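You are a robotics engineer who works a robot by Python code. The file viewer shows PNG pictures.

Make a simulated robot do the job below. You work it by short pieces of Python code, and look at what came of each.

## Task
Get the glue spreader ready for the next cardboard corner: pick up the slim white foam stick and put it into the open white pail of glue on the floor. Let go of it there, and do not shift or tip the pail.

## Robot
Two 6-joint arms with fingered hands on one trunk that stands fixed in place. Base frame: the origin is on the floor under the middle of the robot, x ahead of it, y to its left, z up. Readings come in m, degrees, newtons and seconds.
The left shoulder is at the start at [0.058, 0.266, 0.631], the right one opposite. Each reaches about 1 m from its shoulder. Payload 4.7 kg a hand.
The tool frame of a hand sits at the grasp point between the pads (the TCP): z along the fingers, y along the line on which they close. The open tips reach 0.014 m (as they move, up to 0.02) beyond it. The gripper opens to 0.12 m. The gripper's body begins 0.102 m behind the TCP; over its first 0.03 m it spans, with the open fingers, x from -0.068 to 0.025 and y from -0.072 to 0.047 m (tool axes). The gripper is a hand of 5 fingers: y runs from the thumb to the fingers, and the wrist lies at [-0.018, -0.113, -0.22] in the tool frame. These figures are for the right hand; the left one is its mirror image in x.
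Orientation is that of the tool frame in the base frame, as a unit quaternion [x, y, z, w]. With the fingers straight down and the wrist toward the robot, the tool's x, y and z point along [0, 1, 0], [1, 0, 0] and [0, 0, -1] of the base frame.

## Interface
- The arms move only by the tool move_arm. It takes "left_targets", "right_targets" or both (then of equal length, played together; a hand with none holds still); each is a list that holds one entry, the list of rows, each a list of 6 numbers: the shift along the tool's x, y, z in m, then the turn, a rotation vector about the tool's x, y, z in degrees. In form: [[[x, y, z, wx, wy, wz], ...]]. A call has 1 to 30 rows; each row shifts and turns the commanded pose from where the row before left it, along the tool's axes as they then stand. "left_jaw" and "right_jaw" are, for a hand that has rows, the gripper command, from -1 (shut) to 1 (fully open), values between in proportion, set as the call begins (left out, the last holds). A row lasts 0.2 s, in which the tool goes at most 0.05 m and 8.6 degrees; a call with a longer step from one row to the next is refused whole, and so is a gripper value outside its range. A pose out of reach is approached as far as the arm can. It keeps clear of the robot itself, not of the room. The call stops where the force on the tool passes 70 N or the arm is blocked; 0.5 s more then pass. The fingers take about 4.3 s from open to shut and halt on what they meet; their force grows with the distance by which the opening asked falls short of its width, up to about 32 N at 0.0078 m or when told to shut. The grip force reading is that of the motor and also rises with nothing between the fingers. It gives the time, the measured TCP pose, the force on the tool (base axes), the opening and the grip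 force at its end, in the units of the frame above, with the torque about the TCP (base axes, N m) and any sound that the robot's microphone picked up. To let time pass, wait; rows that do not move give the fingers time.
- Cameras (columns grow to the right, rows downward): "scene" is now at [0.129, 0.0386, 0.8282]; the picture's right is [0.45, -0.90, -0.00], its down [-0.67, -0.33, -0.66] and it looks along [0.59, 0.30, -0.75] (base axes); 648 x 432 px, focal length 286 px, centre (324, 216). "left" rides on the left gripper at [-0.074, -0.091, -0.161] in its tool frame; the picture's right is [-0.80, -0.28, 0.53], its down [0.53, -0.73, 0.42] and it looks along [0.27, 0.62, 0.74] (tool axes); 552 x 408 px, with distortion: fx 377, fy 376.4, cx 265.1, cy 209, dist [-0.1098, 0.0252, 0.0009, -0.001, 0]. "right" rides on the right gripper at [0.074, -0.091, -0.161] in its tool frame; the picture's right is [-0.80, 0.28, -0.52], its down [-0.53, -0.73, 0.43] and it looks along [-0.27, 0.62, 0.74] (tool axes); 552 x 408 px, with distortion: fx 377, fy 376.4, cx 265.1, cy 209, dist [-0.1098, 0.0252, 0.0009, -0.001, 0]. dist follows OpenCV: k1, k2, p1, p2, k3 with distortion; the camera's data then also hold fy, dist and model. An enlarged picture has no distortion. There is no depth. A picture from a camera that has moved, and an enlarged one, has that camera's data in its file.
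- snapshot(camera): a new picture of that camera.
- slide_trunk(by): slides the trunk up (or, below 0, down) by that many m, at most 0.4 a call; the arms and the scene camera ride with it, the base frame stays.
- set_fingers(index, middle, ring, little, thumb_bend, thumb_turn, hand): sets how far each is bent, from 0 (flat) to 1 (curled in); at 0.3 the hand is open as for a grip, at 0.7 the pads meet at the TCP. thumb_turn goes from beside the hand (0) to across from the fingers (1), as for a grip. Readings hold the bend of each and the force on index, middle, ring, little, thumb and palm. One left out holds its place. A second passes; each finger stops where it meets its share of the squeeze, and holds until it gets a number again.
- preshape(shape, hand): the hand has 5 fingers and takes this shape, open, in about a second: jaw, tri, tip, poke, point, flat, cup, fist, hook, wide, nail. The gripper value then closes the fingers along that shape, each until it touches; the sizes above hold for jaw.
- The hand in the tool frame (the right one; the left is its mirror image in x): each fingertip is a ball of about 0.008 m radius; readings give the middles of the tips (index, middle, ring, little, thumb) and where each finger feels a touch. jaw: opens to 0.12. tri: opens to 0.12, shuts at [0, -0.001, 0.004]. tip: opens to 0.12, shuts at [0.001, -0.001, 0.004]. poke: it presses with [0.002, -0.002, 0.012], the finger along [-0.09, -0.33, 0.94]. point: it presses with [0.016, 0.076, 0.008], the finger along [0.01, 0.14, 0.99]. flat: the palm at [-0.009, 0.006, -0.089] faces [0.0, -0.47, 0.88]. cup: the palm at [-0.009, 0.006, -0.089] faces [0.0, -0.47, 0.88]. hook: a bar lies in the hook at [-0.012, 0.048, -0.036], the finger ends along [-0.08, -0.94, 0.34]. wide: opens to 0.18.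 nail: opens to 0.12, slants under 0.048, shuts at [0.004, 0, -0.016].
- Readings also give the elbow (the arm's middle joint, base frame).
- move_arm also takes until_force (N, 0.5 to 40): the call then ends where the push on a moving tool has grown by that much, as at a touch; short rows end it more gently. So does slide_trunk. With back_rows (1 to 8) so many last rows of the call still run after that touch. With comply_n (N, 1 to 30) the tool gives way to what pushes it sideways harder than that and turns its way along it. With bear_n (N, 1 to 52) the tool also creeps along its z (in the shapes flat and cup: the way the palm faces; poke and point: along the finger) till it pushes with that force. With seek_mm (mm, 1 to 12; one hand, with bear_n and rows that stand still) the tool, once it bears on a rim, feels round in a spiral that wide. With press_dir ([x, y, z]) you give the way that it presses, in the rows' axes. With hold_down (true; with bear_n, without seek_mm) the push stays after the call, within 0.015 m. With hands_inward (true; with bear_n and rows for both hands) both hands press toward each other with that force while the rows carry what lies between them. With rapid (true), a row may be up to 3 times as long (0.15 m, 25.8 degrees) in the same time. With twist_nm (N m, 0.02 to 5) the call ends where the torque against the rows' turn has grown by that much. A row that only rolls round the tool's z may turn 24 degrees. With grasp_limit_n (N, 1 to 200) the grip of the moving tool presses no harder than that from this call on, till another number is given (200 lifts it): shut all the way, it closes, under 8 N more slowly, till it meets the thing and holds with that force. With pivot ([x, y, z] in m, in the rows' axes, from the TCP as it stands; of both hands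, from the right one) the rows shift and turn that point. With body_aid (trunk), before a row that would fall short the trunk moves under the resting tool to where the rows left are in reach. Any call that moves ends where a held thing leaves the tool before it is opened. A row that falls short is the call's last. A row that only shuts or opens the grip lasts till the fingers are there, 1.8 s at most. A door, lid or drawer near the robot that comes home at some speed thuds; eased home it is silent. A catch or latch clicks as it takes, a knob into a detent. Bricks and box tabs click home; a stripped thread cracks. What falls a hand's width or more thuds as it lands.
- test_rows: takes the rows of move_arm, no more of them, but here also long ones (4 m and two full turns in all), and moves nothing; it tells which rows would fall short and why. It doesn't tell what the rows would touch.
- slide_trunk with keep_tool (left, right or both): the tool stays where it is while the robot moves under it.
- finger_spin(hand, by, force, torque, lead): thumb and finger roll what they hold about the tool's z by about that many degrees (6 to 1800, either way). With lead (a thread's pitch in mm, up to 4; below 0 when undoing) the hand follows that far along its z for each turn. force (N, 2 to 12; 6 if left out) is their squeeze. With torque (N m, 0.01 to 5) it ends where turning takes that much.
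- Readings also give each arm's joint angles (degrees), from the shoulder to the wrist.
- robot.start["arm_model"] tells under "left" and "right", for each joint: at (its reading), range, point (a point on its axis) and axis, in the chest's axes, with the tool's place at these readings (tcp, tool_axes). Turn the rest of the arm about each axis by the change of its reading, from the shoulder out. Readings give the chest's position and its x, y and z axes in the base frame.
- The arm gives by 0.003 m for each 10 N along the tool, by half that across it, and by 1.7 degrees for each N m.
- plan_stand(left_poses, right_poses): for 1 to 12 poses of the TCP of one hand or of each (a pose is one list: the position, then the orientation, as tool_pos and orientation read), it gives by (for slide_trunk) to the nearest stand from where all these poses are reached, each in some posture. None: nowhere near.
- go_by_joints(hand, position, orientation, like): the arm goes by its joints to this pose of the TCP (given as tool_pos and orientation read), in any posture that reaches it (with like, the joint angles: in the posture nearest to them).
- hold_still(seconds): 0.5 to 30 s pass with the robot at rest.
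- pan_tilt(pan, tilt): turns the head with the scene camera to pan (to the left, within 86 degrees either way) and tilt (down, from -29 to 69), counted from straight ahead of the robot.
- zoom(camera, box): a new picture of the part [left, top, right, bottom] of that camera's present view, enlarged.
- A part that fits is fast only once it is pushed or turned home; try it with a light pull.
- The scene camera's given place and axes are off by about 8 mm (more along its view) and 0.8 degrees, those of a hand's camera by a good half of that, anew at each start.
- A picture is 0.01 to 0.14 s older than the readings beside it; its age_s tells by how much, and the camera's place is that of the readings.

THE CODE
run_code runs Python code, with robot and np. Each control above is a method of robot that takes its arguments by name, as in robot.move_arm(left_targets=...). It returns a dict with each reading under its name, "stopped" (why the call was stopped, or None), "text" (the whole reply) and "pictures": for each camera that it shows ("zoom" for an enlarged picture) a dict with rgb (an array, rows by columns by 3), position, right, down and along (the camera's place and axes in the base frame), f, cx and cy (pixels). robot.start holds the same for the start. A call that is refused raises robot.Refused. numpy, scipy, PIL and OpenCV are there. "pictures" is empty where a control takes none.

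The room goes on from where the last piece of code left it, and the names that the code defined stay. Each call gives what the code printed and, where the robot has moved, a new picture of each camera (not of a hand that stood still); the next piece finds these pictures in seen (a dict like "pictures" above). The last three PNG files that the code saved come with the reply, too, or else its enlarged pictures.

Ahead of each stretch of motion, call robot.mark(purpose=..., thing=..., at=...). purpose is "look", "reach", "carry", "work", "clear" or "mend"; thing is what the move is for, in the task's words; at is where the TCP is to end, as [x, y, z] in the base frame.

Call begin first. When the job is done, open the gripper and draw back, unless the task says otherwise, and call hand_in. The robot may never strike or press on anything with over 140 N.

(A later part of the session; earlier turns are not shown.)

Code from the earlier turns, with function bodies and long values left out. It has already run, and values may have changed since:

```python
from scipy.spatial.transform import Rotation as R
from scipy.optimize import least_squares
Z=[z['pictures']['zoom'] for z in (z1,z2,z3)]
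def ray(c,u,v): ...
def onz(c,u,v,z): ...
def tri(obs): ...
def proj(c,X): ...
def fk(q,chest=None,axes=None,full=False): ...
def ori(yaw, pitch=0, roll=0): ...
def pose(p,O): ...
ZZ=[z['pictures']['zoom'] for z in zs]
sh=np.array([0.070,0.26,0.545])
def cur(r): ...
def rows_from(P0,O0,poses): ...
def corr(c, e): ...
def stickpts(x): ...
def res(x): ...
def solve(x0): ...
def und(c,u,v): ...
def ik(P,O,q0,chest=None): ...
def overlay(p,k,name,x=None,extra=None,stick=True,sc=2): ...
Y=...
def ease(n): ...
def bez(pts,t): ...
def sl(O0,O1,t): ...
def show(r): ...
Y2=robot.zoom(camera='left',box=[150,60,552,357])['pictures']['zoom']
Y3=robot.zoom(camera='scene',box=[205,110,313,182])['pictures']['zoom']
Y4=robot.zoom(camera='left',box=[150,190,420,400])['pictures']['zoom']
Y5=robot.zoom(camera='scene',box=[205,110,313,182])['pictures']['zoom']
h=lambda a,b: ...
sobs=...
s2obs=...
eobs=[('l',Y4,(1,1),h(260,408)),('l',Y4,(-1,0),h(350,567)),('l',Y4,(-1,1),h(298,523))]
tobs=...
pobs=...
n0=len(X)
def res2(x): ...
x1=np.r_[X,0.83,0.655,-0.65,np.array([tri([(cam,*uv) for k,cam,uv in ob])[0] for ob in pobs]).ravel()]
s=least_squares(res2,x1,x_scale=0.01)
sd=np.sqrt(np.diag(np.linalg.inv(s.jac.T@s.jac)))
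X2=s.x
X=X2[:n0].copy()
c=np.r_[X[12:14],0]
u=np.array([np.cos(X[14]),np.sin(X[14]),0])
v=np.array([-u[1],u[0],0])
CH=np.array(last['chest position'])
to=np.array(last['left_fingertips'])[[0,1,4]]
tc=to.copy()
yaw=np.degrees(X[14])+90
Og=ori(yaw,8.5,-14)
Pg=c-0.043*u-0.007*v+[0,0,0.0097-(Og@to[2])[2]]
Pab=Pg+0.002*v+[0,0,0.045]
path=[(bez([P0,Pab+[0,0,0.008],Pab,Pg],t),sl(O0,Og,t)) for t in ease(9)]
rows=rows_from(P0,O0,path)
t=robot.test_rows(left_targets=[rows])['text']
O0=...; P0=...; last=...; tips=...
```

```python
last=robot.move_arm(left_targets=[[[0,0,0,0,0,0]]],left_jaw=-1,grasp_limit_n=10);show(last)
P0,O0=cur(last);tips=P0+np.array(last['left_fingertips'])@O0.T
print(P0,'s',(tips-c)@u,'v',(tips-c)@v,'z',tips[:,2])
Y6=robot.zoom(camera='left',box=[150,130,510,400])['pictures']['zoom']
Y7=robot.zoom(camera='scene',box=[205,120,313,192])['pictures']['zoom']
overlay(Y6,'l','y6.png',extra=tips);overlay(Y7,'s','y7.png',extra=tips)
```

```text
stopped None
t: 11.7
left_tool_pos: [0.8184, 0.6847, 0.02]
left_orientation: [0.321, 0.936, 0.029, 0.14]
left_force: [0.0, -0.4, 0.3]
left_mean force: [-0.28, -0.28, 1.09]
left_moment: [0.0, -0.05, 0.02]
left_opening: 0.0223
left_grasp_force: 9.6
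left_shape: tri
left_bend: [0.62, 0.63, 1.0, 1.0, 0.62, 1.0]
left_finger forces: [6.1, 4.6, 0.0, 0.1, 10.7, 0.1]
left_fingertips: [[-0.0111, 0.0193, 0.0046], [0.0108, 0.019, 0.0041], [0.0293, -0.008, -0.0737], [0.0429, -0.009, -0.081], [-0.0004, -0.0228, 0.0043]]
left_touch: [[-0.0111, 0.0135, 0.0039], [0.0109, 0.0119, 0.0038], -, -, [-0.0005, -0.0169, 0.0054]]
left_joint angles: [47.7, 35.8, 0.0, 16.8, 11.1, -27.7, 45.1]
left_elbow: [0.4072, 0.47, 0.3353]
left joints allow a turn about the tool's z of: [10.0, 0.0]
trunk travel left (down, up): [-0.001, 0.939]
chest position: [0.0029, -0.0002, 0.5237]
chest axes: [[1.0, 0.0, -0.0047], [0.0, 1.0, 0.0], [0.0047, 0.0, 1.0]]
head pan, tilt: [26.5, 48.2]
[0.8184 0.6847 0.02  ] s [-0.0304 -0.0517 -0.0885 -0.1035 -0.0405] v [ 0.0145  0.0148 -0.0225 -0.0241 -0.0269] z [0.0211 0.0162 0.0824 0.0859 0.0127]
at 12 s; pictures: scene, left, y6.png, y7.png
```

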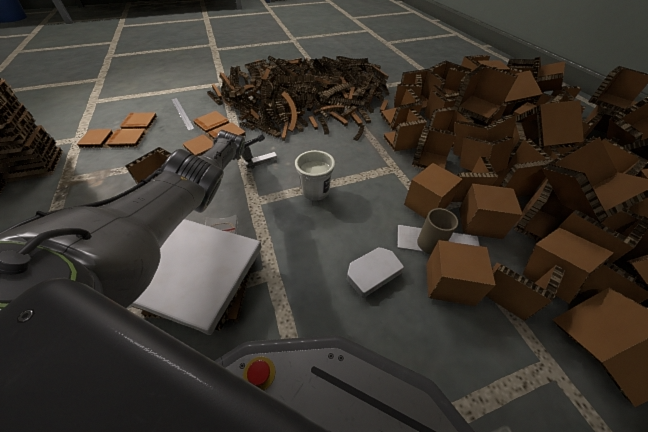

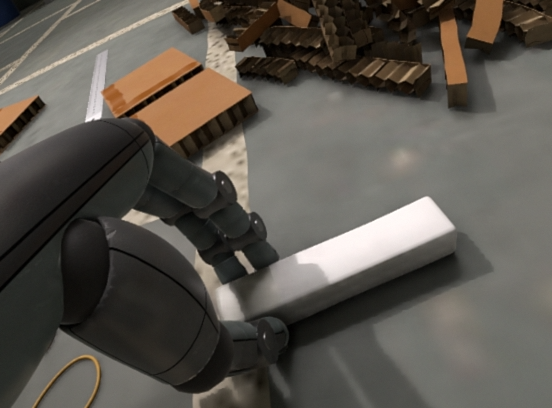

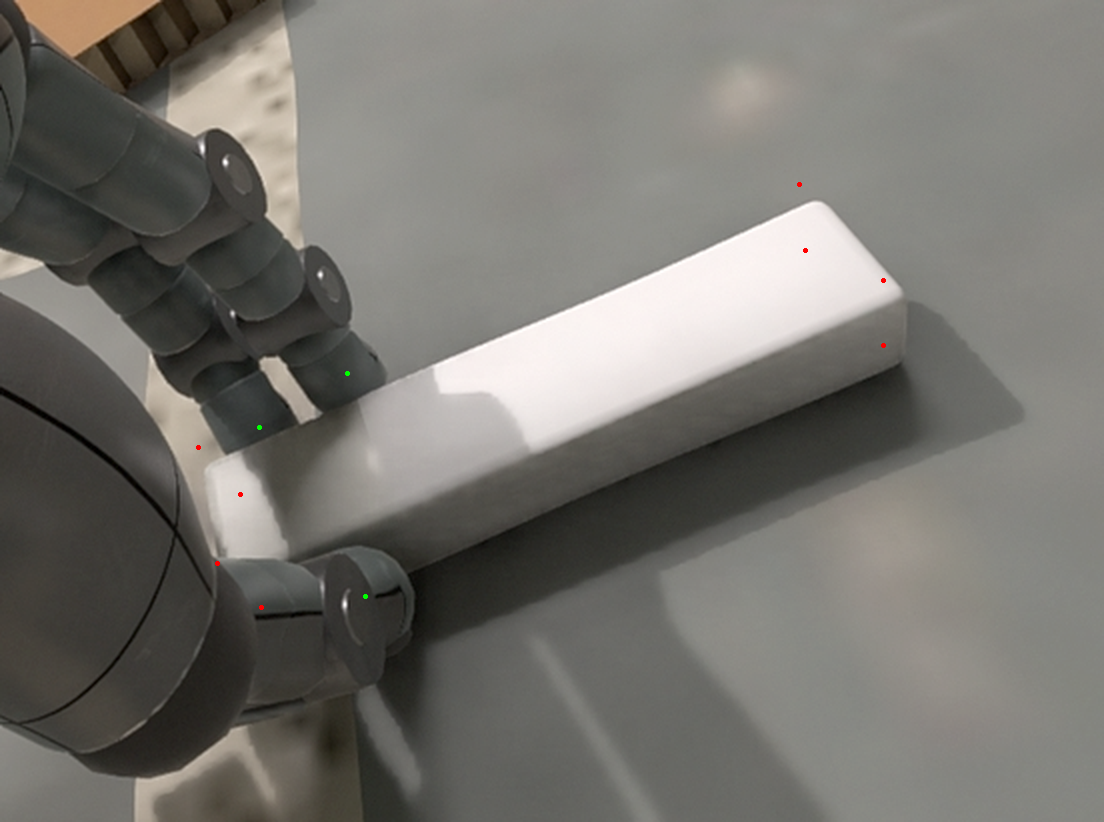

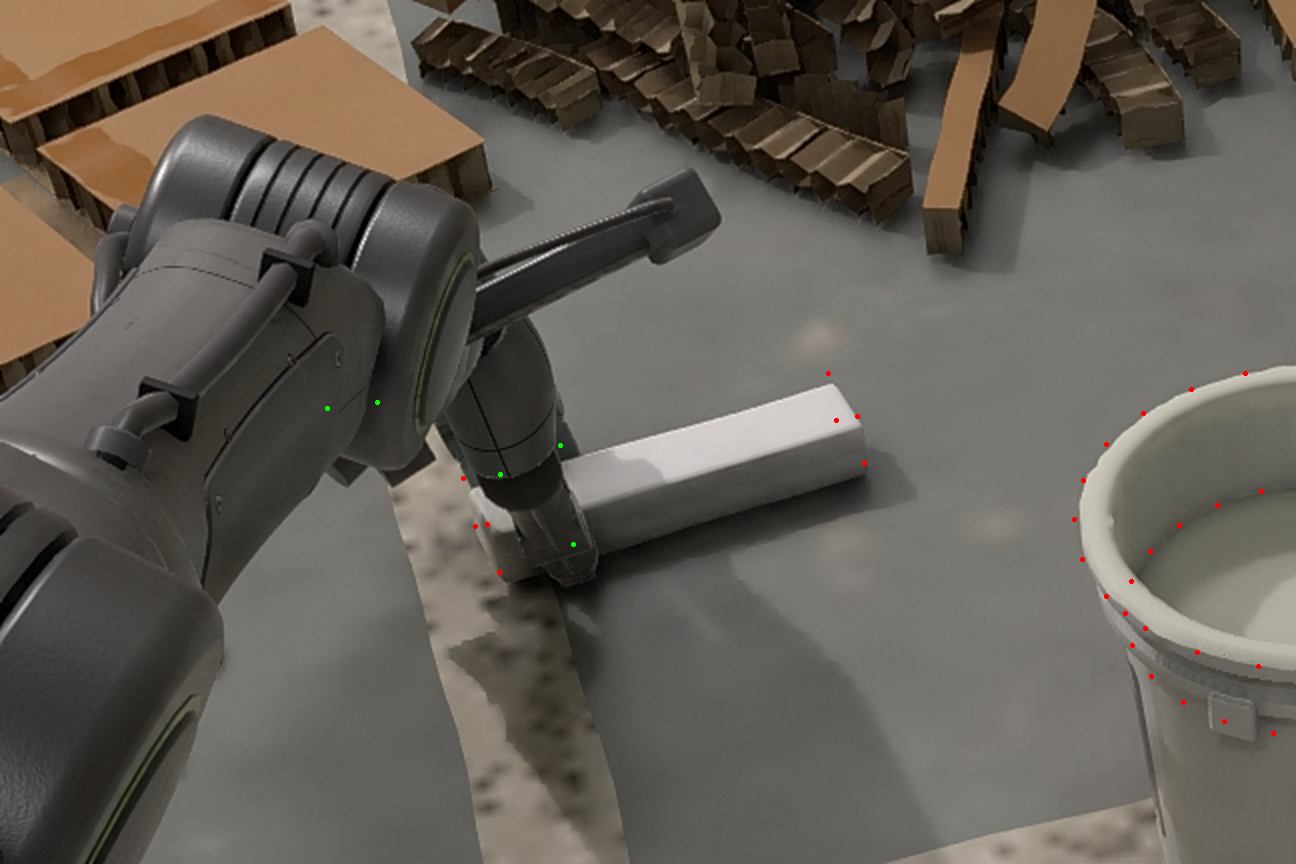

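```python
L,W,H=X[15:18]
box={(i,j,k):np.array([i*L/2,j*W/2,(k-.5)*H]) for i in(-1,1) for j in(-1,1) for k in(0,1)}
Rs0=np.array([u,v,[0,0,1]]).T
ob=[('l',Y6,(1,1,1),h(820,196)),('l',Y6,(1,-1,1),h(908,293)),('l',Y6,(1,-1,0),h(904,362)),('l',Y6,(-1,1,1),h(203,463)),
    ('s',Y7,(1,1,1),h(834,381)),('s',Y7,(1,-1,1),h(863,425)),('s',Y7,(1,-1,0),h(867,474)),('s',Y7,(-1,-1,0),h(506,582))]
def f(x):
    Rs=Rs0@R.from_rotvec(x[3:]).as_matrix();E={'s':X[:6],'l':X[6:12]}
    return np.concatenate([(proj(corr(cam,E[k]),x[:3]+Rs@box[key])[0]-uv)/cam['f']/(0.0012 if k=='s' else 0.004) for k,cam,key,uv in ob]+[x[3:]/0.1])
s=least_squares(f,np.r_[c+[0,0,.01],0,0,0],x_scale=.01);print(s.x[:3],np.degrees(s.x[3:]),2*s.cost)
ct=O0.T@(s.x[:3]-P0);Rt=O0.T@Rs0@R.from_rotvec(s.x[3:]).as_matrix();et=ct+Rt[:,0]*L/2
print('in tool',ct,Rt[:,0],et)
pc=np.r_[X[18:20],0]
def place(O,zend,out=0.026):
    d=O@Rt[:,0];hd=np.r_[d[:2],0]/np.linalg.norm(d[:2])
    return pc+out*hd+[0,0,zend]-O@et
q0=np.array(last['left_joint angles'])
for yw in (0,15,30,45):
  for pt,rl in ((0,42),(10,44),(20,48)):
    O=ori(yw,pt,rl);P=place(O,0.068);d=O@Rt[:,0]
    q,e=ik(P,O,[40,25,0,60,-30,-60,40])
    print(yw,pt,rl,'tilt',np.degrees(np.arccos(-d[2])).round(),P,q.round(0),round(e,1),'rot',np.linalg.norm(R.from_matrix(O0.T@O).as_rotvec(degrees=True)).round(),'cam',P+O@[-0.074,-0.091,-0.161])
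```

```text
[0.8525 0.6586 0.0104] [0.4589 0.2167 0.1506] 5.006380001641372
in tool [-0.0393 -0.0018  0.0197] [-0.9685 -0.0059  0.249 ] [-0.1012 -0.0021  0.0356]
0 0 42 tilt 34.0 [0.7982 0.4118 0.1622] [ 39.  12.   0.  78. -25. -79. -10.] 0.0 rot 73.0 cam [0.7072 0.2491 0.2323]
0 10 44 tilt 33.0 [0.7886 0.4094 0.1628] [ 34.  10.   0.  85. -32. -72.  -6.] 0.0 rot 71.0 cam [0.6878 0.2443 0.2104]
0 20 48 tilt 33.0 [0.7785 0.4058 0.1618] [ 28.   7.   0.  88. -43. -62.   2.] 0.0 rot 70.0 cam [0.675  0.2367 0.1802]
15 0 42 tilt 34.0 [0.7915 0.4114 0.1622] [ 44.  10.   0.  69. -35. -85.   2.] 0.0 rot 65.0 cam [0.7457 0.2307 0.2323]
15 10 44 tilt 33.0 [0.7829 0.4066 0.1628] [ 39.   7.   0.  76. -44. -80.   7.] 0.0 rot 63.0 cam [0.7282 0.2211 0.2104]
15 20 48 tilt 33.0 [0.7741 0.4006 0.1618] [ 34.   3.   0.  78. -57. -73.  14.] 0.0 rot 64.0 cam [0.7179 0.2104 0.1802]
30 0 42 tilt 34.0 [0.7852 0.4094 0.1622] [ 50.  10.   0.  57. -40. -92.  16.] 0.0 rot 59.0 cam [0.7878 0.2229 0.2323]
30 10 44 tilt 33.0 [0.7781 0.4025 0.1628] [ 46.   6.   0.  63. -51. -89.  20.] 0.0 rot 59.0 cam [0.7734 0.2091 0.2104]
30 20 48 tilt 33.0 [0.7712 0.3943 0.1618] [ 42.   2.   0.  63. -65. -85.  27.] 0.0 rot 61.0 cam [0.7661 0.1961 0.1802]
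45 0 42 tilt 34.0 [0.7797 0.4057 0.1622] [ 59.  10.   0.  39. -41. -97.  31.] 0.0 rot 57.0 cam [0.8304 0.2263 0.2323]
45 10 44 tilt 33.0 [0.7746 0.3972 0.1628] [ 55.   6.   0.  45. -52. -97.  35.] 0.0 rot 57.0 cam [0.82   0.2092 0.2104]
45 20 48 tilt 33.0 [0.77   0.3876 0.1618] [ 54.   3.   0.  41. -64. -96.  42.] 0.0 rot 62.0 cam [0.8164 0.1947 0.1802]
at 12 s; pictures: none, as the robot has not moved
```

```python
Oi=ori(22,8,44);Pi=place(Oi,0.068);Pov=place(Oi,0.162,0.004)
def sstep(t,a,b): 
    x=np.clip((t-a)/(b-a),0,1);return x*x*(3-2*x)
N=24;ts=np.arange(1,N+1)/N
ctrl=[P0,P0+[-0.012,-0.006,0.17],Pov+[0,0.10,0.07],Pov]
path=[(bez(ctrl,e),sl(O0,Oi,sstep(t,0.16,0.97))) for e,t in zip(ease(N),ts)]
def dpail(P):
    P=np.atleast_2d(P);dr=np.maximum(np.linalg.norm(P[:,:2]-pc[:2],axis=1)-0.069,0);dz=np.maximum(P[:,2]-0.135,0);return np.hypot(dr,dz).min()
corn=np.array([ct+Rt@b for b in box.values()])
q=q0
for P,O in path:
    q,e=ik(P,O,q);C=P+corn@O.T
    print(P,q.round(0),round(e,1),'stick low %.3f pail %.3f cam %.3f wrist %.3f'%(C[:,2].min(),dpail(C),dpail(P+O@[-0.074,-0.091,-0.161]),dpail(P+O@[0.018,-0.113,-0.22])))
rows=rows_from(P0,O0,path)
print(np.linalg.norm(np.array(rows)[:,:3],axis=1).max(),np.linalg.norm(np.array(rows)[:,3:],axis=1).max())
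print(robot.test_rows(left_targets=[rows_from(P0,O0,path+[(Pi,Oi)])])['text'])
```

```text
[0.8182 0.6846 0.0222] [ 47.  36.   0.  17.  11. -28.  45.] 0.0 stick low 0.002 pail 0.175 cam 0.128 wrist 0.204
[0.8178 0.6843 0.0287] [ 45.  36.   0.  23.  11. -32.  46.] 0.0 stick low 0.009 pail 0.174 cam 0.130 wrist 0.206
[0.8169 0.6834 0.0393] [ 43.  37.   0.  29.  11. -36.  47.] 0.0 stick low 0.019 pail 0.173 cam 0.134 wrist 0.210
[0.8157 0.6815 0.0537] [ 42.  37.   0.  35.  11. -40.  48.] 0.0 stick low 0.034 pail 0.171 cam 0.140 wrist 0.216
[0.814  0.6783 0.0715] [ 40.  38.   0.  41.  11. -45.  49.] 0.0 stick low 0.051 pail 0.167 cam 0.147 wrist 0.223
[0.8118 0.6731 0.092 ] [ 39.  39.   0.  47.  10. -50.  49.] 0.0 stick low 0.069 pail 0.160 cam 0.155 wrist 0.231
[0.809  0.6656 0.1147] [ 38.  39.   0.  52.   9. -55.  49.] 0.0 stick low 0.087 pail 0.151 cam 0.163 wrist 0.240
[0.8058 0.6554 0.1386] [ 38.  39.   0.  58.   7. -61.  47.] 0.0 stick low 0.106 pail 0.139 cam 0.173 wrist 0.249
[0.8021 0.6425 0.1629] [ 38.  39.   0.  63.   5. -67.  45.] 0.0 stick low 0.125 pail 0.125 cam 0.185 wrist 0.261
[0.7981 0.627  0.1866] [ 39.  38.   0.  67.   3. -73.  43.] 0.0 stick low 0.142 pail 0.110 cam 0.197 wrist 0.272
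[0.794  0.6091 0.2088] [ 40.  37.   0.  71.   0. -78.  40.] 0.0 stick low 0.157 pail 0.094 cam 0.209 wrist 0.285
[0.7898 0.5893 0.2286] [ 41.  35.   0.  75.  -3. -83.  36.] 0.0 stick low 0.170 pail 0.079 cam 0.221 wrist 0.296
[0.7857 0.5684 0.2454] [ 42.  33.   0.  78.  -7. -88.  31.] 0.0 stick low 0.180 pail 0.068 cam 0.230 wrist 0.306
[0.782  0.547  0.2586] [ 43.  31.   0.  80. -12. -92.  27.] 0.0 stick low 0.186 pail 0.060 cam 0.234 wrist 0.314
[0.7787 0.5259 0.268 ] [ 44.  28.   0.  81. -16. -94.  22.] 0.0 stick low 0.190 pail 0.056 cam 0.234 wrist 0.319
[0.776  0.5056 0.2736] [ 45.  25.   0.  82. -21. -96.  18.] 0.0 stick low 0.190 pail 0.055 cam 0.231 wrist 0.321
[0.7738 0.487  0.2759] [ 46.  22.   0.  83. -26. -97.  13.] 0.0 stick low 0.187 pail 0.052 cam 0.225 wrist 0.319
[0.7723 0.4703 0.2752] [ 46.  19.   0.  83. -30. -97.  10.] 0.0 stick low 0.183 pail 0.048 cam 0.219 wrist 0.316
[0.7712 0.456  0.2725] [ 46.  17.   0.  82. -34. -97.   7.] 0.0 stick low 0.177 pail 0.042 cam 0.213 wrist 0.311
[0.7706 0.4443 0.2686] [ 46.  14.   0.  82. -37. -96.   5.] 0.0 stick low 0.171 pail 0.036 cam 0.207 wrist 0.306
[0.7703 0.4351 0.2644] [ 46.  13.   0.  81. -40. -95.   3.] 0.0 stick low 0.165 pail 0.030 cam 0.203 wrist 0.301
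[0.7702 0.4286 0.2607] [ 46.  12.   0.  81. -41. -95.   2.] 0.0 stick low 0.160 pail 0.025 cam 0.199 wrist 0.298
[0.7701 0.4248 0.2582] [ 46.  11.   0.  80. -42. -94.   2.] 0.0 stick low 0.157 pail 0.022 cam 0.198 wrist 0.296
[0.7701 0.4235 0.2573] [ 46.  11.   0.  80. -42. -94.   2.] 0.0 stick low 0.156 pail 0.021 cam 0.197 wrist 0.295
0.028801638318291783 4.731468955344367
every row is in reach
left fingertips at the last pose, as now bent (base frame): [[0.802, 0.407, 0.154], [0.794, 0.42, 0.17], [0.776, 0.368, 0.234], [0.771, 0.372, 0.249], [0.76, 0.398, 0.157]]
at 12 s; pictures: scene
```

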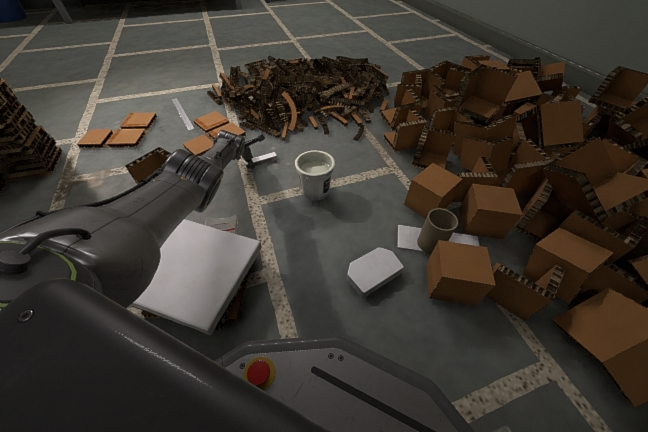

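```python
robot.mark(purpose='carry',thing='slim white foam stick',at=[float(x) for x in Pi])
last=robot.move_arm(left_targets=[rows]);show(last)
def look(lb=[130,60,552,380],sb=[250,95,380,205]):
    global P0,O0,tips,Y6,Y7
    P0,O0=cur(last);tips=P0+np.array(last['left_fingertips'])@O0.T
    Y6=robot.zoom(camera='left',box=lb)['pictures']['zoom']
    Y7=robot.zoom(camera='scene',box=sb)['pictures']['zoom']
    ex=P0+corn@O0.T
    overlay(Y6,'l','y6.png',extra=ex,stick=False);overlay(Y7,'s','y7.png',extra=ex,stick=False)
    print('end',P0+O0@et,'pail',pc)
look()
```

```text
stopped None
t: 16.9
left_tool_pos: [0.7694, 0.4222, 0.2565]
left_orientation: [0.498, 0.779, 0.264, -0.274]
left_force: [-0.9, -0.2, 0.4]
left_moment: [-0.04, -0.05, 0.03]
left_opening: 0.0231
left_grasp_force: 10.1
left_shape: tri
left_bend: [0.63, 0.64, 1.0, 1.0, 0.61, 1.0]
left_finger forces: [6.7, 4.0, 0.0, 0.1, 10.6, 0.1]
left_fingertips: [[-0.0101, 0.0191, 0.0053], [0.0109, 0.0177, 0.0039], [0.0301, -0.0051, -0.0776], [0.0438, -0.0075, -0.0844], [0.0002, -0.0239, 0.0042]]
left_touch: [[-0.0105, 0.0128, 0.0051], [0.0098, 0.0116, 0.0028], -, -, [-0.0003, -0.0168, 0.005]]
left_joint angles: [45.7, 10.7, 0.0, 80.8, -42.5, -94.5, 1.2]
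left_elbow: [0.4133, 0.301, 0.2559]
left joints allow a turn about the tool's z of: [110.0, -80.0]
trunk travel left (down, up): [-0.001, 0.939]
chest position: [0.0024, -0.001, 0.5233]
chest axes: [[1.0, 0.0, -0.0047], [0.0, 1.0, 0.0012], [0.0047, -0.0012, 1.0]]
head pan, tilt: [26.5, 48.2]
end [0.7974 0.3819 0.1611] pail [0.7963 0.3864 0.    ]
at 17 s; pictures: scene, left, y6.png, y7.png
```

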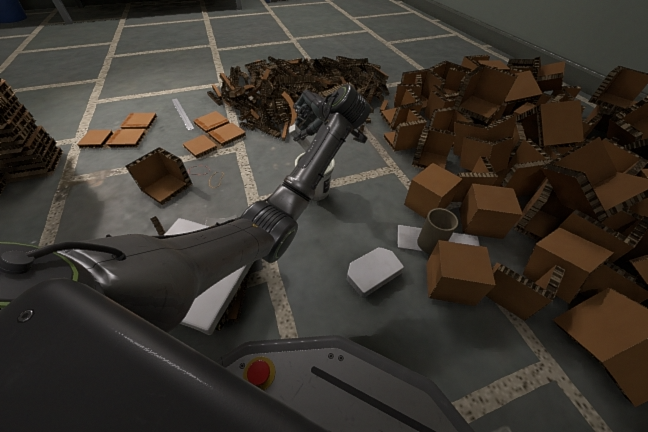

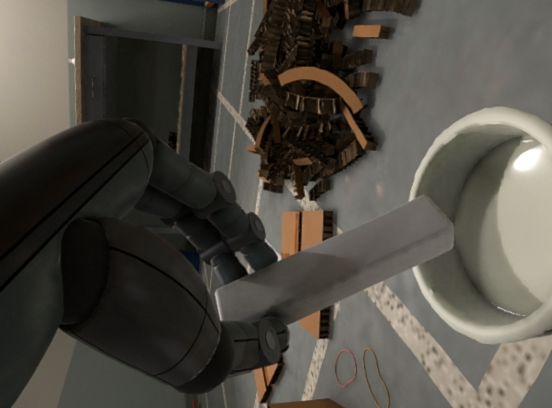

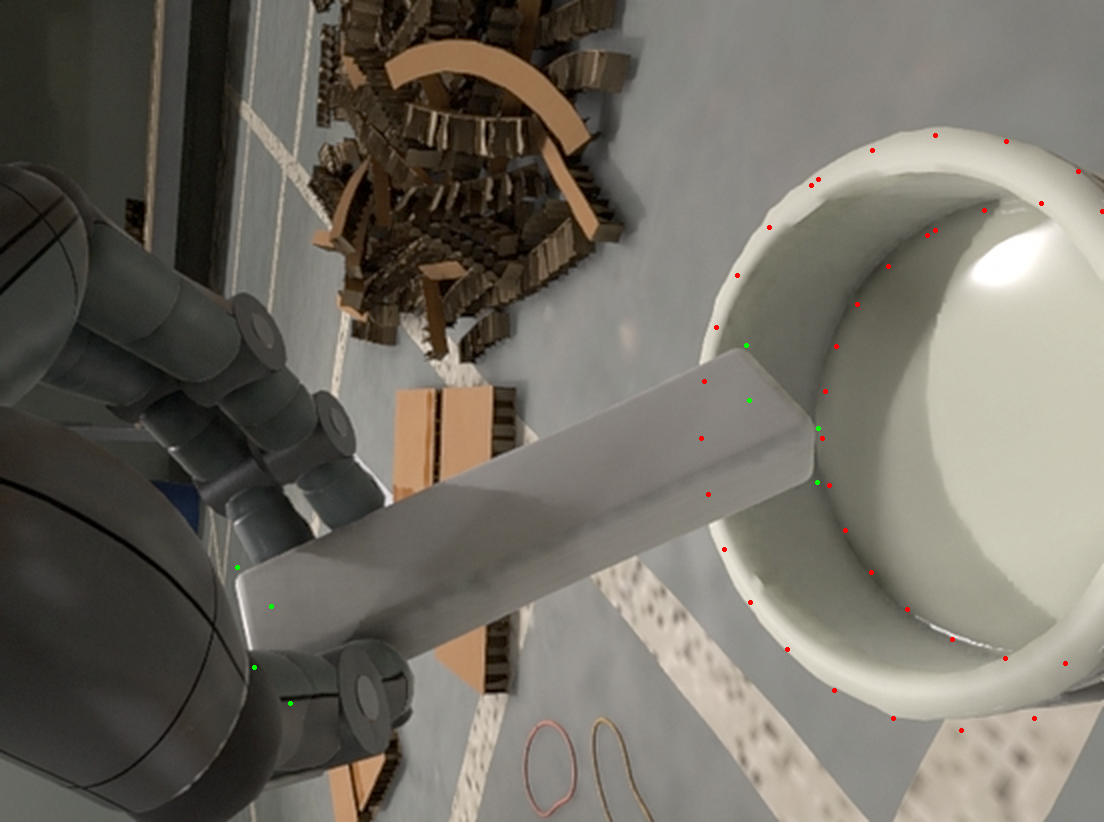

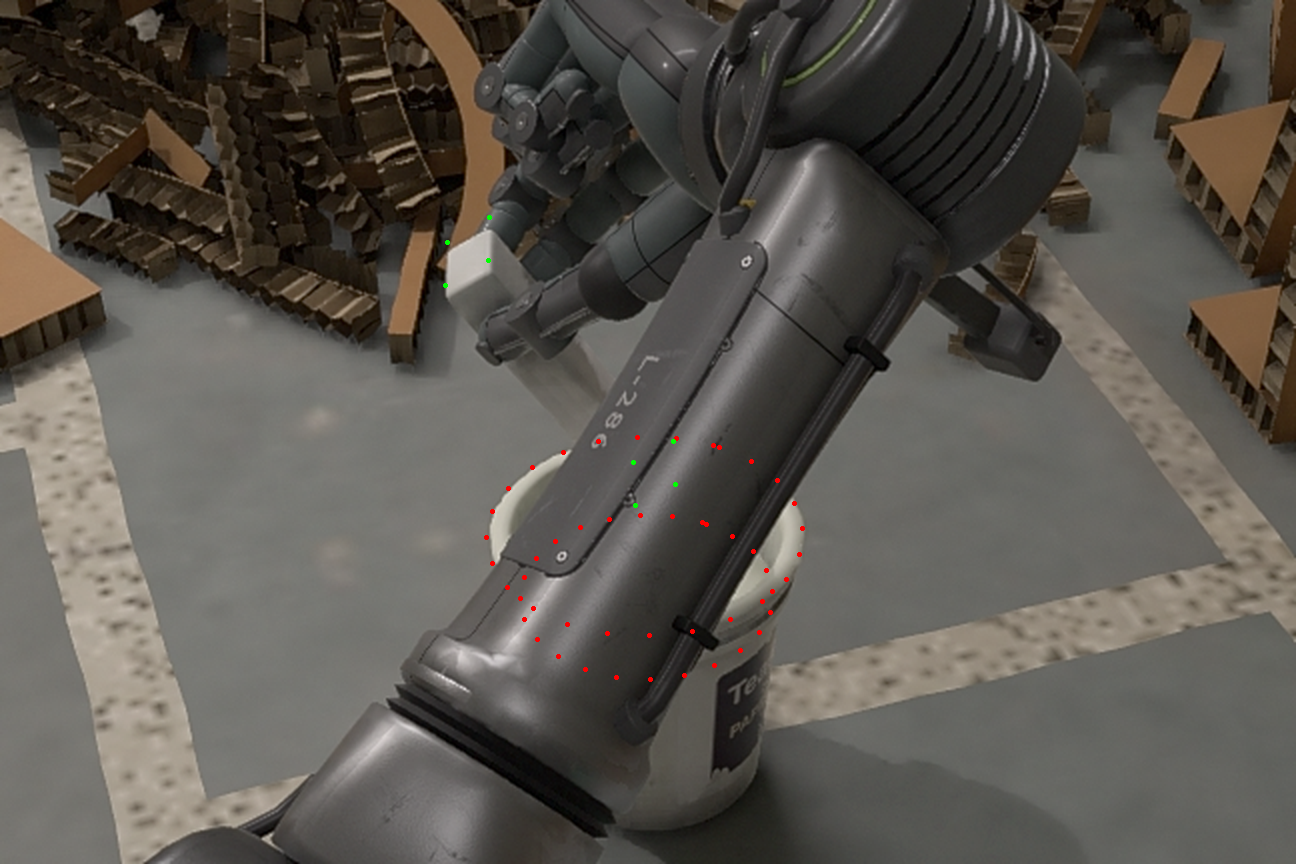

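```python
Pi=place(Oi,0.068,0.025)
q,e=ik(Pi,Oi,last['left_joint angles']);print('elbow',fk(q,CH,full=True)[2][3])
rows=rows_from(P0,O0,[(P0+(Pi-P0)*t,O0) for t in np.arange(1,21)/20])
robot.mark(purpose='carry',thing='slim white foam stick into the pail of glue',at=[float(x) for x in Pi])
last=robot.move_arm(left_targets=[rows],until_force=2.0);show(last)
look(sb=[260,125,380,205])
```

```text
elbow [0.3956 0.2775 0.2338]
stopped None
t: 21.5
left_tool_pos: [0.7799, 0.4064, 0.1637]
left_orientation: [0.498, 0.779, 0.264, -0.274]
left_force: [-0.5, 0.3, 0.4]
left_moment: [-0.01, -0.01, 0.04]
left_opening: 0.0231
left_grasp_force: 10.2
left_shape: tri
left_bend: [0.63, 0.64, 1.0, 1.0, 0.61, 1.0]
left_finger forces: [6.6, 4.4, 0.0, 0.0, 10.9, 0.1]
left_fingertips: [[-0.0101, 0.0191, 0.0053], [0.0109, 0.0177, 0.0039], [0.0301, -0.0051, -0.0776], [0.0438, -0.0075, -0.0844], [0.0002, -0.0239, 0.0044]]
left_touch: [[-0.0092, 0.0129, 0.004], [0.0102, 0.0118, 0.0042], -, -, [0.0007, -0.0172, 0.0047]]
left_joint angles: [42.6, 7.1, 0.0, 70.4, -46.2, -85.2, 10.9]
left_elbow: [0.3936, 0.2796, 0.2324]
left joints allow a turn about the tool's z of: [100.0, -60.0]
trunk travel left (down, up): [-0.001, 0.939]
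chest position: [0.0023, -0.0011, 0.5233]
chest axes: [[1.0, 0.0, -0.0047], [0.0, 1.0, 0.0013], [0.0047, -0.0013, 1.0]]
head pan, tilt: [26.5, 48.2]
end [0.8079 0.3661 0.0683] pail [0.7963 0.3864 0.    ]
at 22 s; pictures: scene, left, y6.png, y7.png
```

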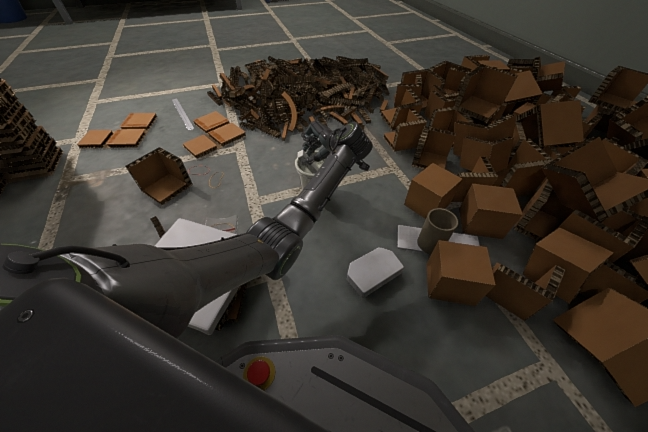

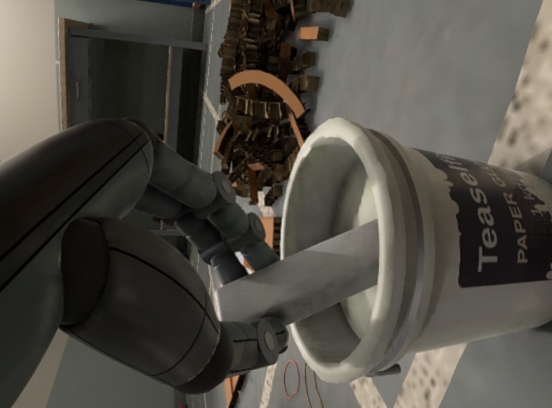

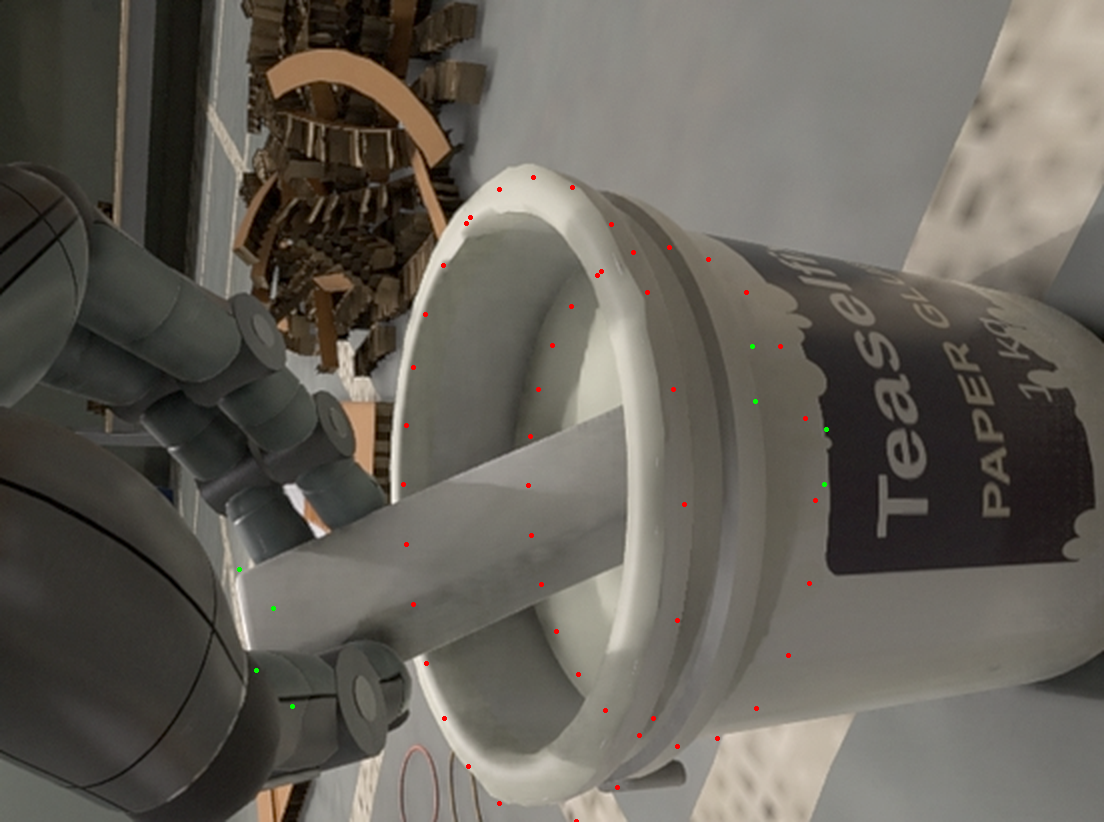

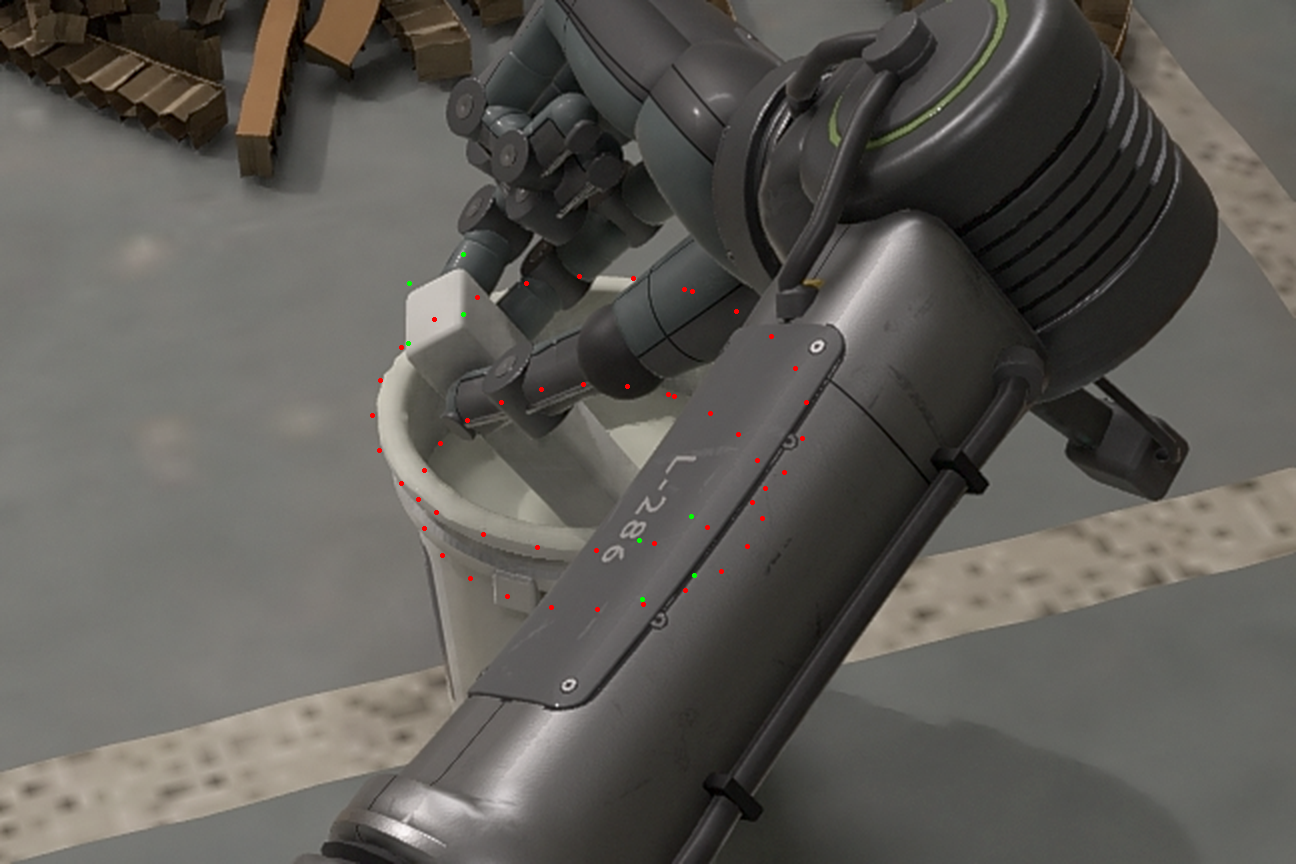

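```python
Pend=np.array([0.70,0.55,0.29])
robot.mark(purpose='clear',thing='slim white foam stick',at=[float(x) for x in P0])
last=robot.move_arm(left_targets=[[[0,0,0,0,0,0]]],left_jaw=-0.1);show(last)
look(sb=[260,125,380,205])
```

```text
stopped None
t: 23.8
left_tool_pos: [0.78, 0.4065, 0.1635]
left_orientation: [0.498, 0.779, 0.264, -0.274]
left_force: [-1.0, -0.5, 0.2]
left_mean force: [0.19, 0.12, 0.09]
left_moment: [0.01, 0.02, -0.04]
left_opening: 0.0533
left_grasp_force: 0.0
left_shape: tri
left_bend: [0.52, 0.52, 0.95, 0.96, 0.53, 1.0]
left_finger forces: [0.0, 0.1, 0.0, 0.0, 0.0, 0.0]
left_fingertips: [[-0.0101, 0.0364, 0.0046], [0.0099, 0.0355, 0.0048], [0.0304, -0.0087, -0.0665], [0.0429, -0.0087, -0.0729], [0.0001, -0.0369, 0.0041]]
left_joint angles: [42.6, 7.1, 0.0, 70.4, -46.1, -85.2, 10.9]
left_elbow: [0.3936, 0.2796, 0.2324]
left joints allow a turn about the tool's z of: [100.0, -60.0]
trunk travel left (down, up): [-0.001, 0.939]
chest position: [0.0024, -0.0011, 0.5233]
chest axes: [[1.0, 0.0, -0.0047], [0.0, 1.0, 0.0013], [0.0047, -0.0013, 1.0]]
head pan, tilt: [26.5, 48.2]
end [0.808  0.3662 0.0681] pail [0.7963 0.3864 0.    ]
at 24 s; pictures: scene, left, y6.png, y7.png
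```

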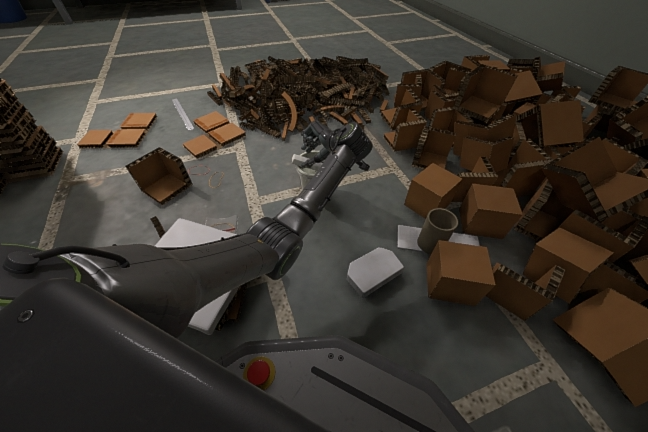

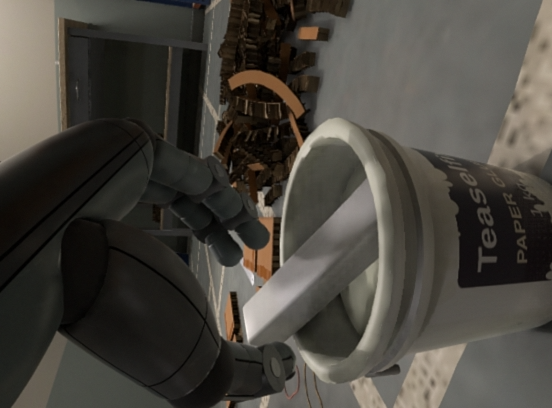

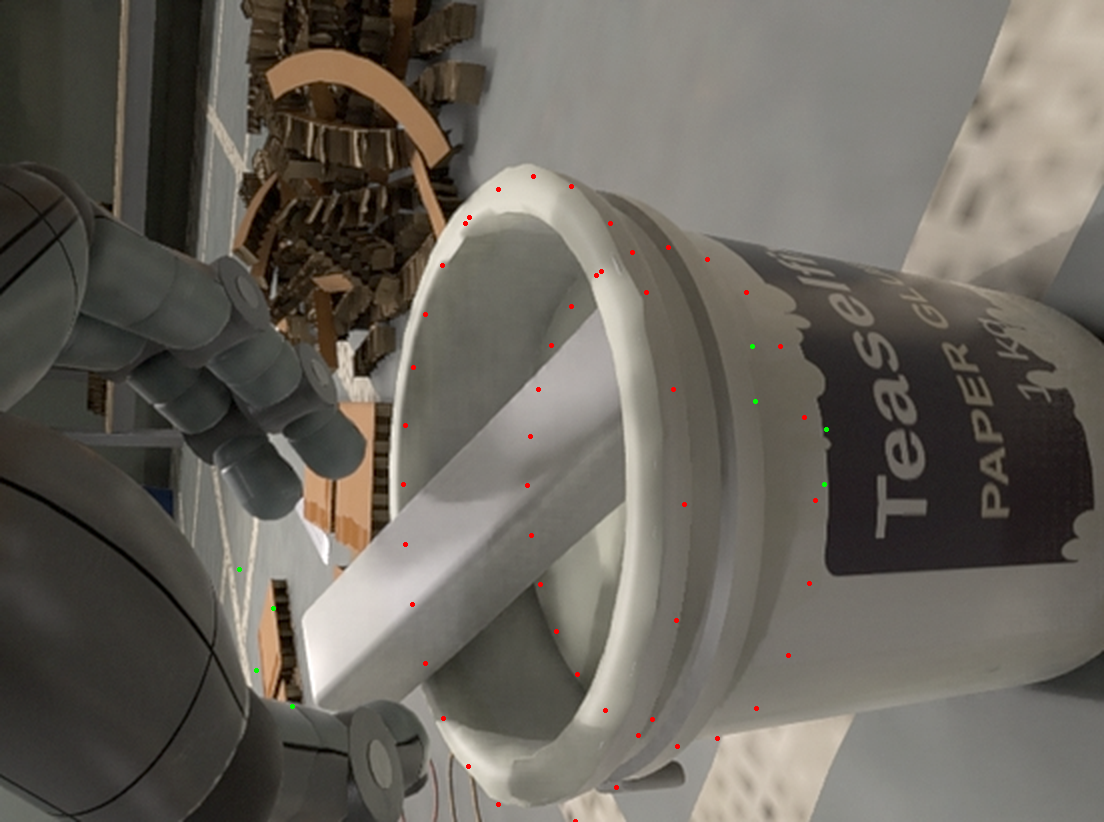

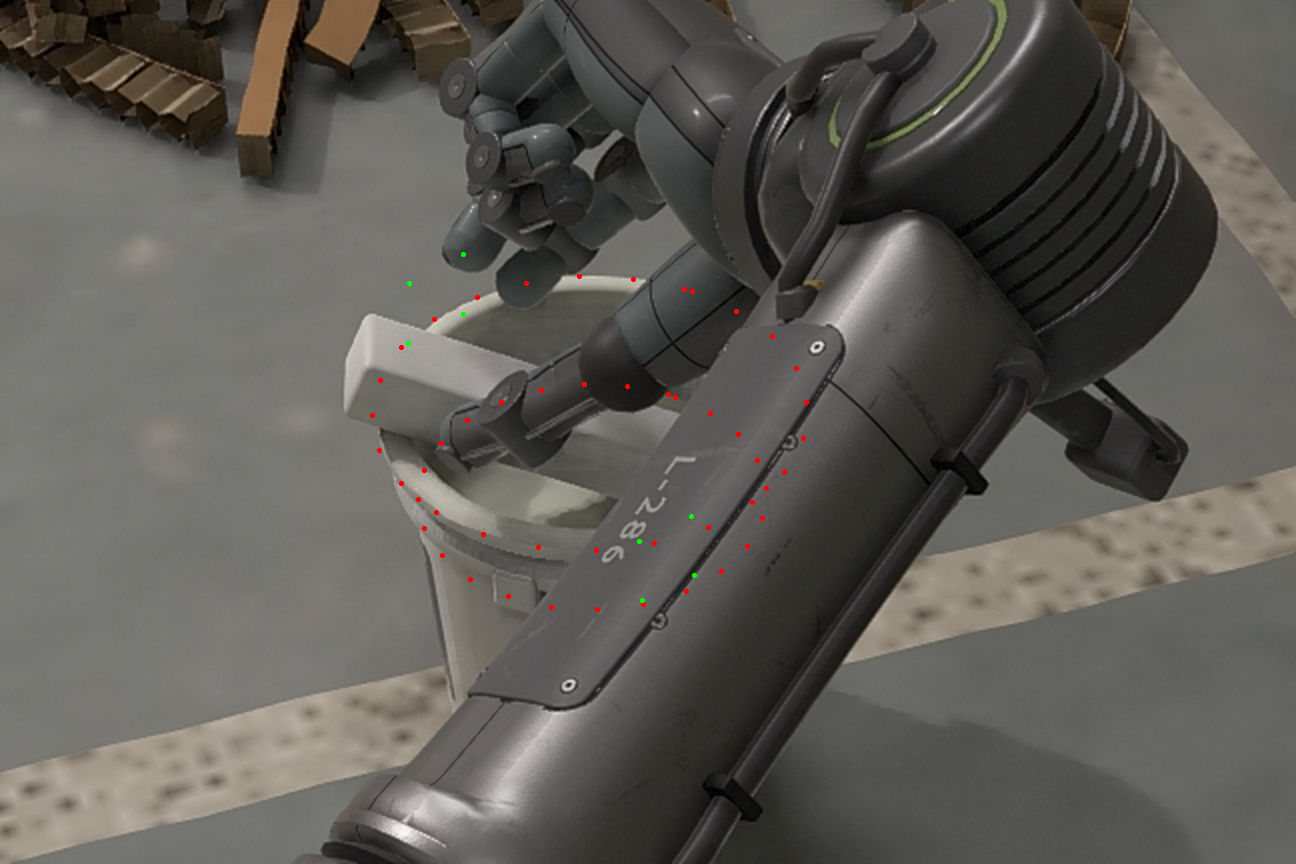

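```python
Pend=np.array([0.68,0.51,0.28]);Oend=ori(0,0,15)
N=16;ts=np.arange(1,N+1)/N
ctrl=[P0,P0+[0,-0.03,0.11],Pend+[0.04,-0.06,0.0],Pend]
path=[(bez(ctrl,e),sl(O0,Oend,sstep(t,0.2,1.0))) for e,t in zip(ease(N),ts)]
rows=rows_from(P0,O0,path)
for P,O in path[::2]: print(P,round(dpail(P+np.array(last['left_fingertips'])@O.T),3))
t=robot.test_rows(left_targets=[rows])['text'];print(t)
if t.startswith('every row'):
    robot.mark(purpose='clear',thing='slim white foam stick and pail of glue',at=[float(x) for x in Pend])
    last=robot.move_arm(left_targets=[rows],left_jaw=1);show(last)
    cam=last['pictures']['left'] if 'left' in last['pictures'] else robot.snapshot(camera='left')['pictures']['left']
    a,b=proj(cam,pc+[0,0,0.1])[0];print(a,b)
    a=int(np.clip(a,130,422));b=int(np.clip(b,97,311))
    F1=robot.zoom(camera='left',box=[a-130,b-97,a+130,b+97])['pictures']['zoom']
    F2=robot.zoom(camera='scene',box=[240,135,348,207])['pictures']['zoom']
    overlay(F1,'l','f1.png',stick=False);overlay(F2,'s','f2.png',stick=False)
```

```text
[0.78   0.4057 0.1666] 0.024
[0.7788 0.4011 0.1892] 0.046
[0.772  0.4005 0.2226] 0.08
[0.7561 0.4129 0.2523] 0.111
[0.7328 0.4386 0.2705] 0.128
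[0.7088 0.4693 0.278 ] 0.138
[0.6905 0.4946 0.2798] 0.148
[0.6812 0.5083 0.28  ] 0.154
every row is in reach
left fingertips at the last pose, as now bent (base frame): [[0.716, 0.501, 0.273], [0.715, 0.521, 0.278], [0.671, 0.521, 0.352], [0.671, 0.532, 0.362], [0.643, 0.51, 0.276]]
stopped None
t: 27.5
left_tool_pos: [0.6807, 0.5094, 0.2809]
left_orientation: [0.7, 0.702, 0.094, -0.093]
left_force: [-0.4, -0.3, 0.3]
left_moment: [-0.01, -0.01, 0.01]
left_opening: 0.1135
left_grasp_force: 0.0
left_shape: tri
left_bend: [0.3, 0.3, 0.95, 0.96, 0.33, 0.97]
left_finger forces: [0.0, 0.0, 0.1, 0.0, 0.0, 0.0]
left_fingertips: [[-0.0098, 0.0683, 0.0035], [0.0106, 0.0679, 0.0053], [0.0304, -0.0087, -0.0665], [0.0429, -0.0087, -0.0729], [0.0, -0.0692, 0.0029]]
left_joint angles: [33.1, 46.1, 0.0, 103.2, 30.7, -97.3, 8.1]
left_elbow: [0.3141, 0.5523, 0.304]
left joints allow a turn about the tool's z of: [80.0, -50.0]
trunk travel left (down, up): [-0.001, 0.939]
chest position: [0.0021, -0.0005, 0.5233]
chest axes: [[1.0, 0.0, -0.0042], [0.0, 1.0, 0.0001], [0.0042, -0.0001, 1.0]]
head pan, tilt: [26.5, 48.2]
468.3051104000513 125.27091479375432
at 28 s; pictures: scene, left, f1.png, f2.png
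```

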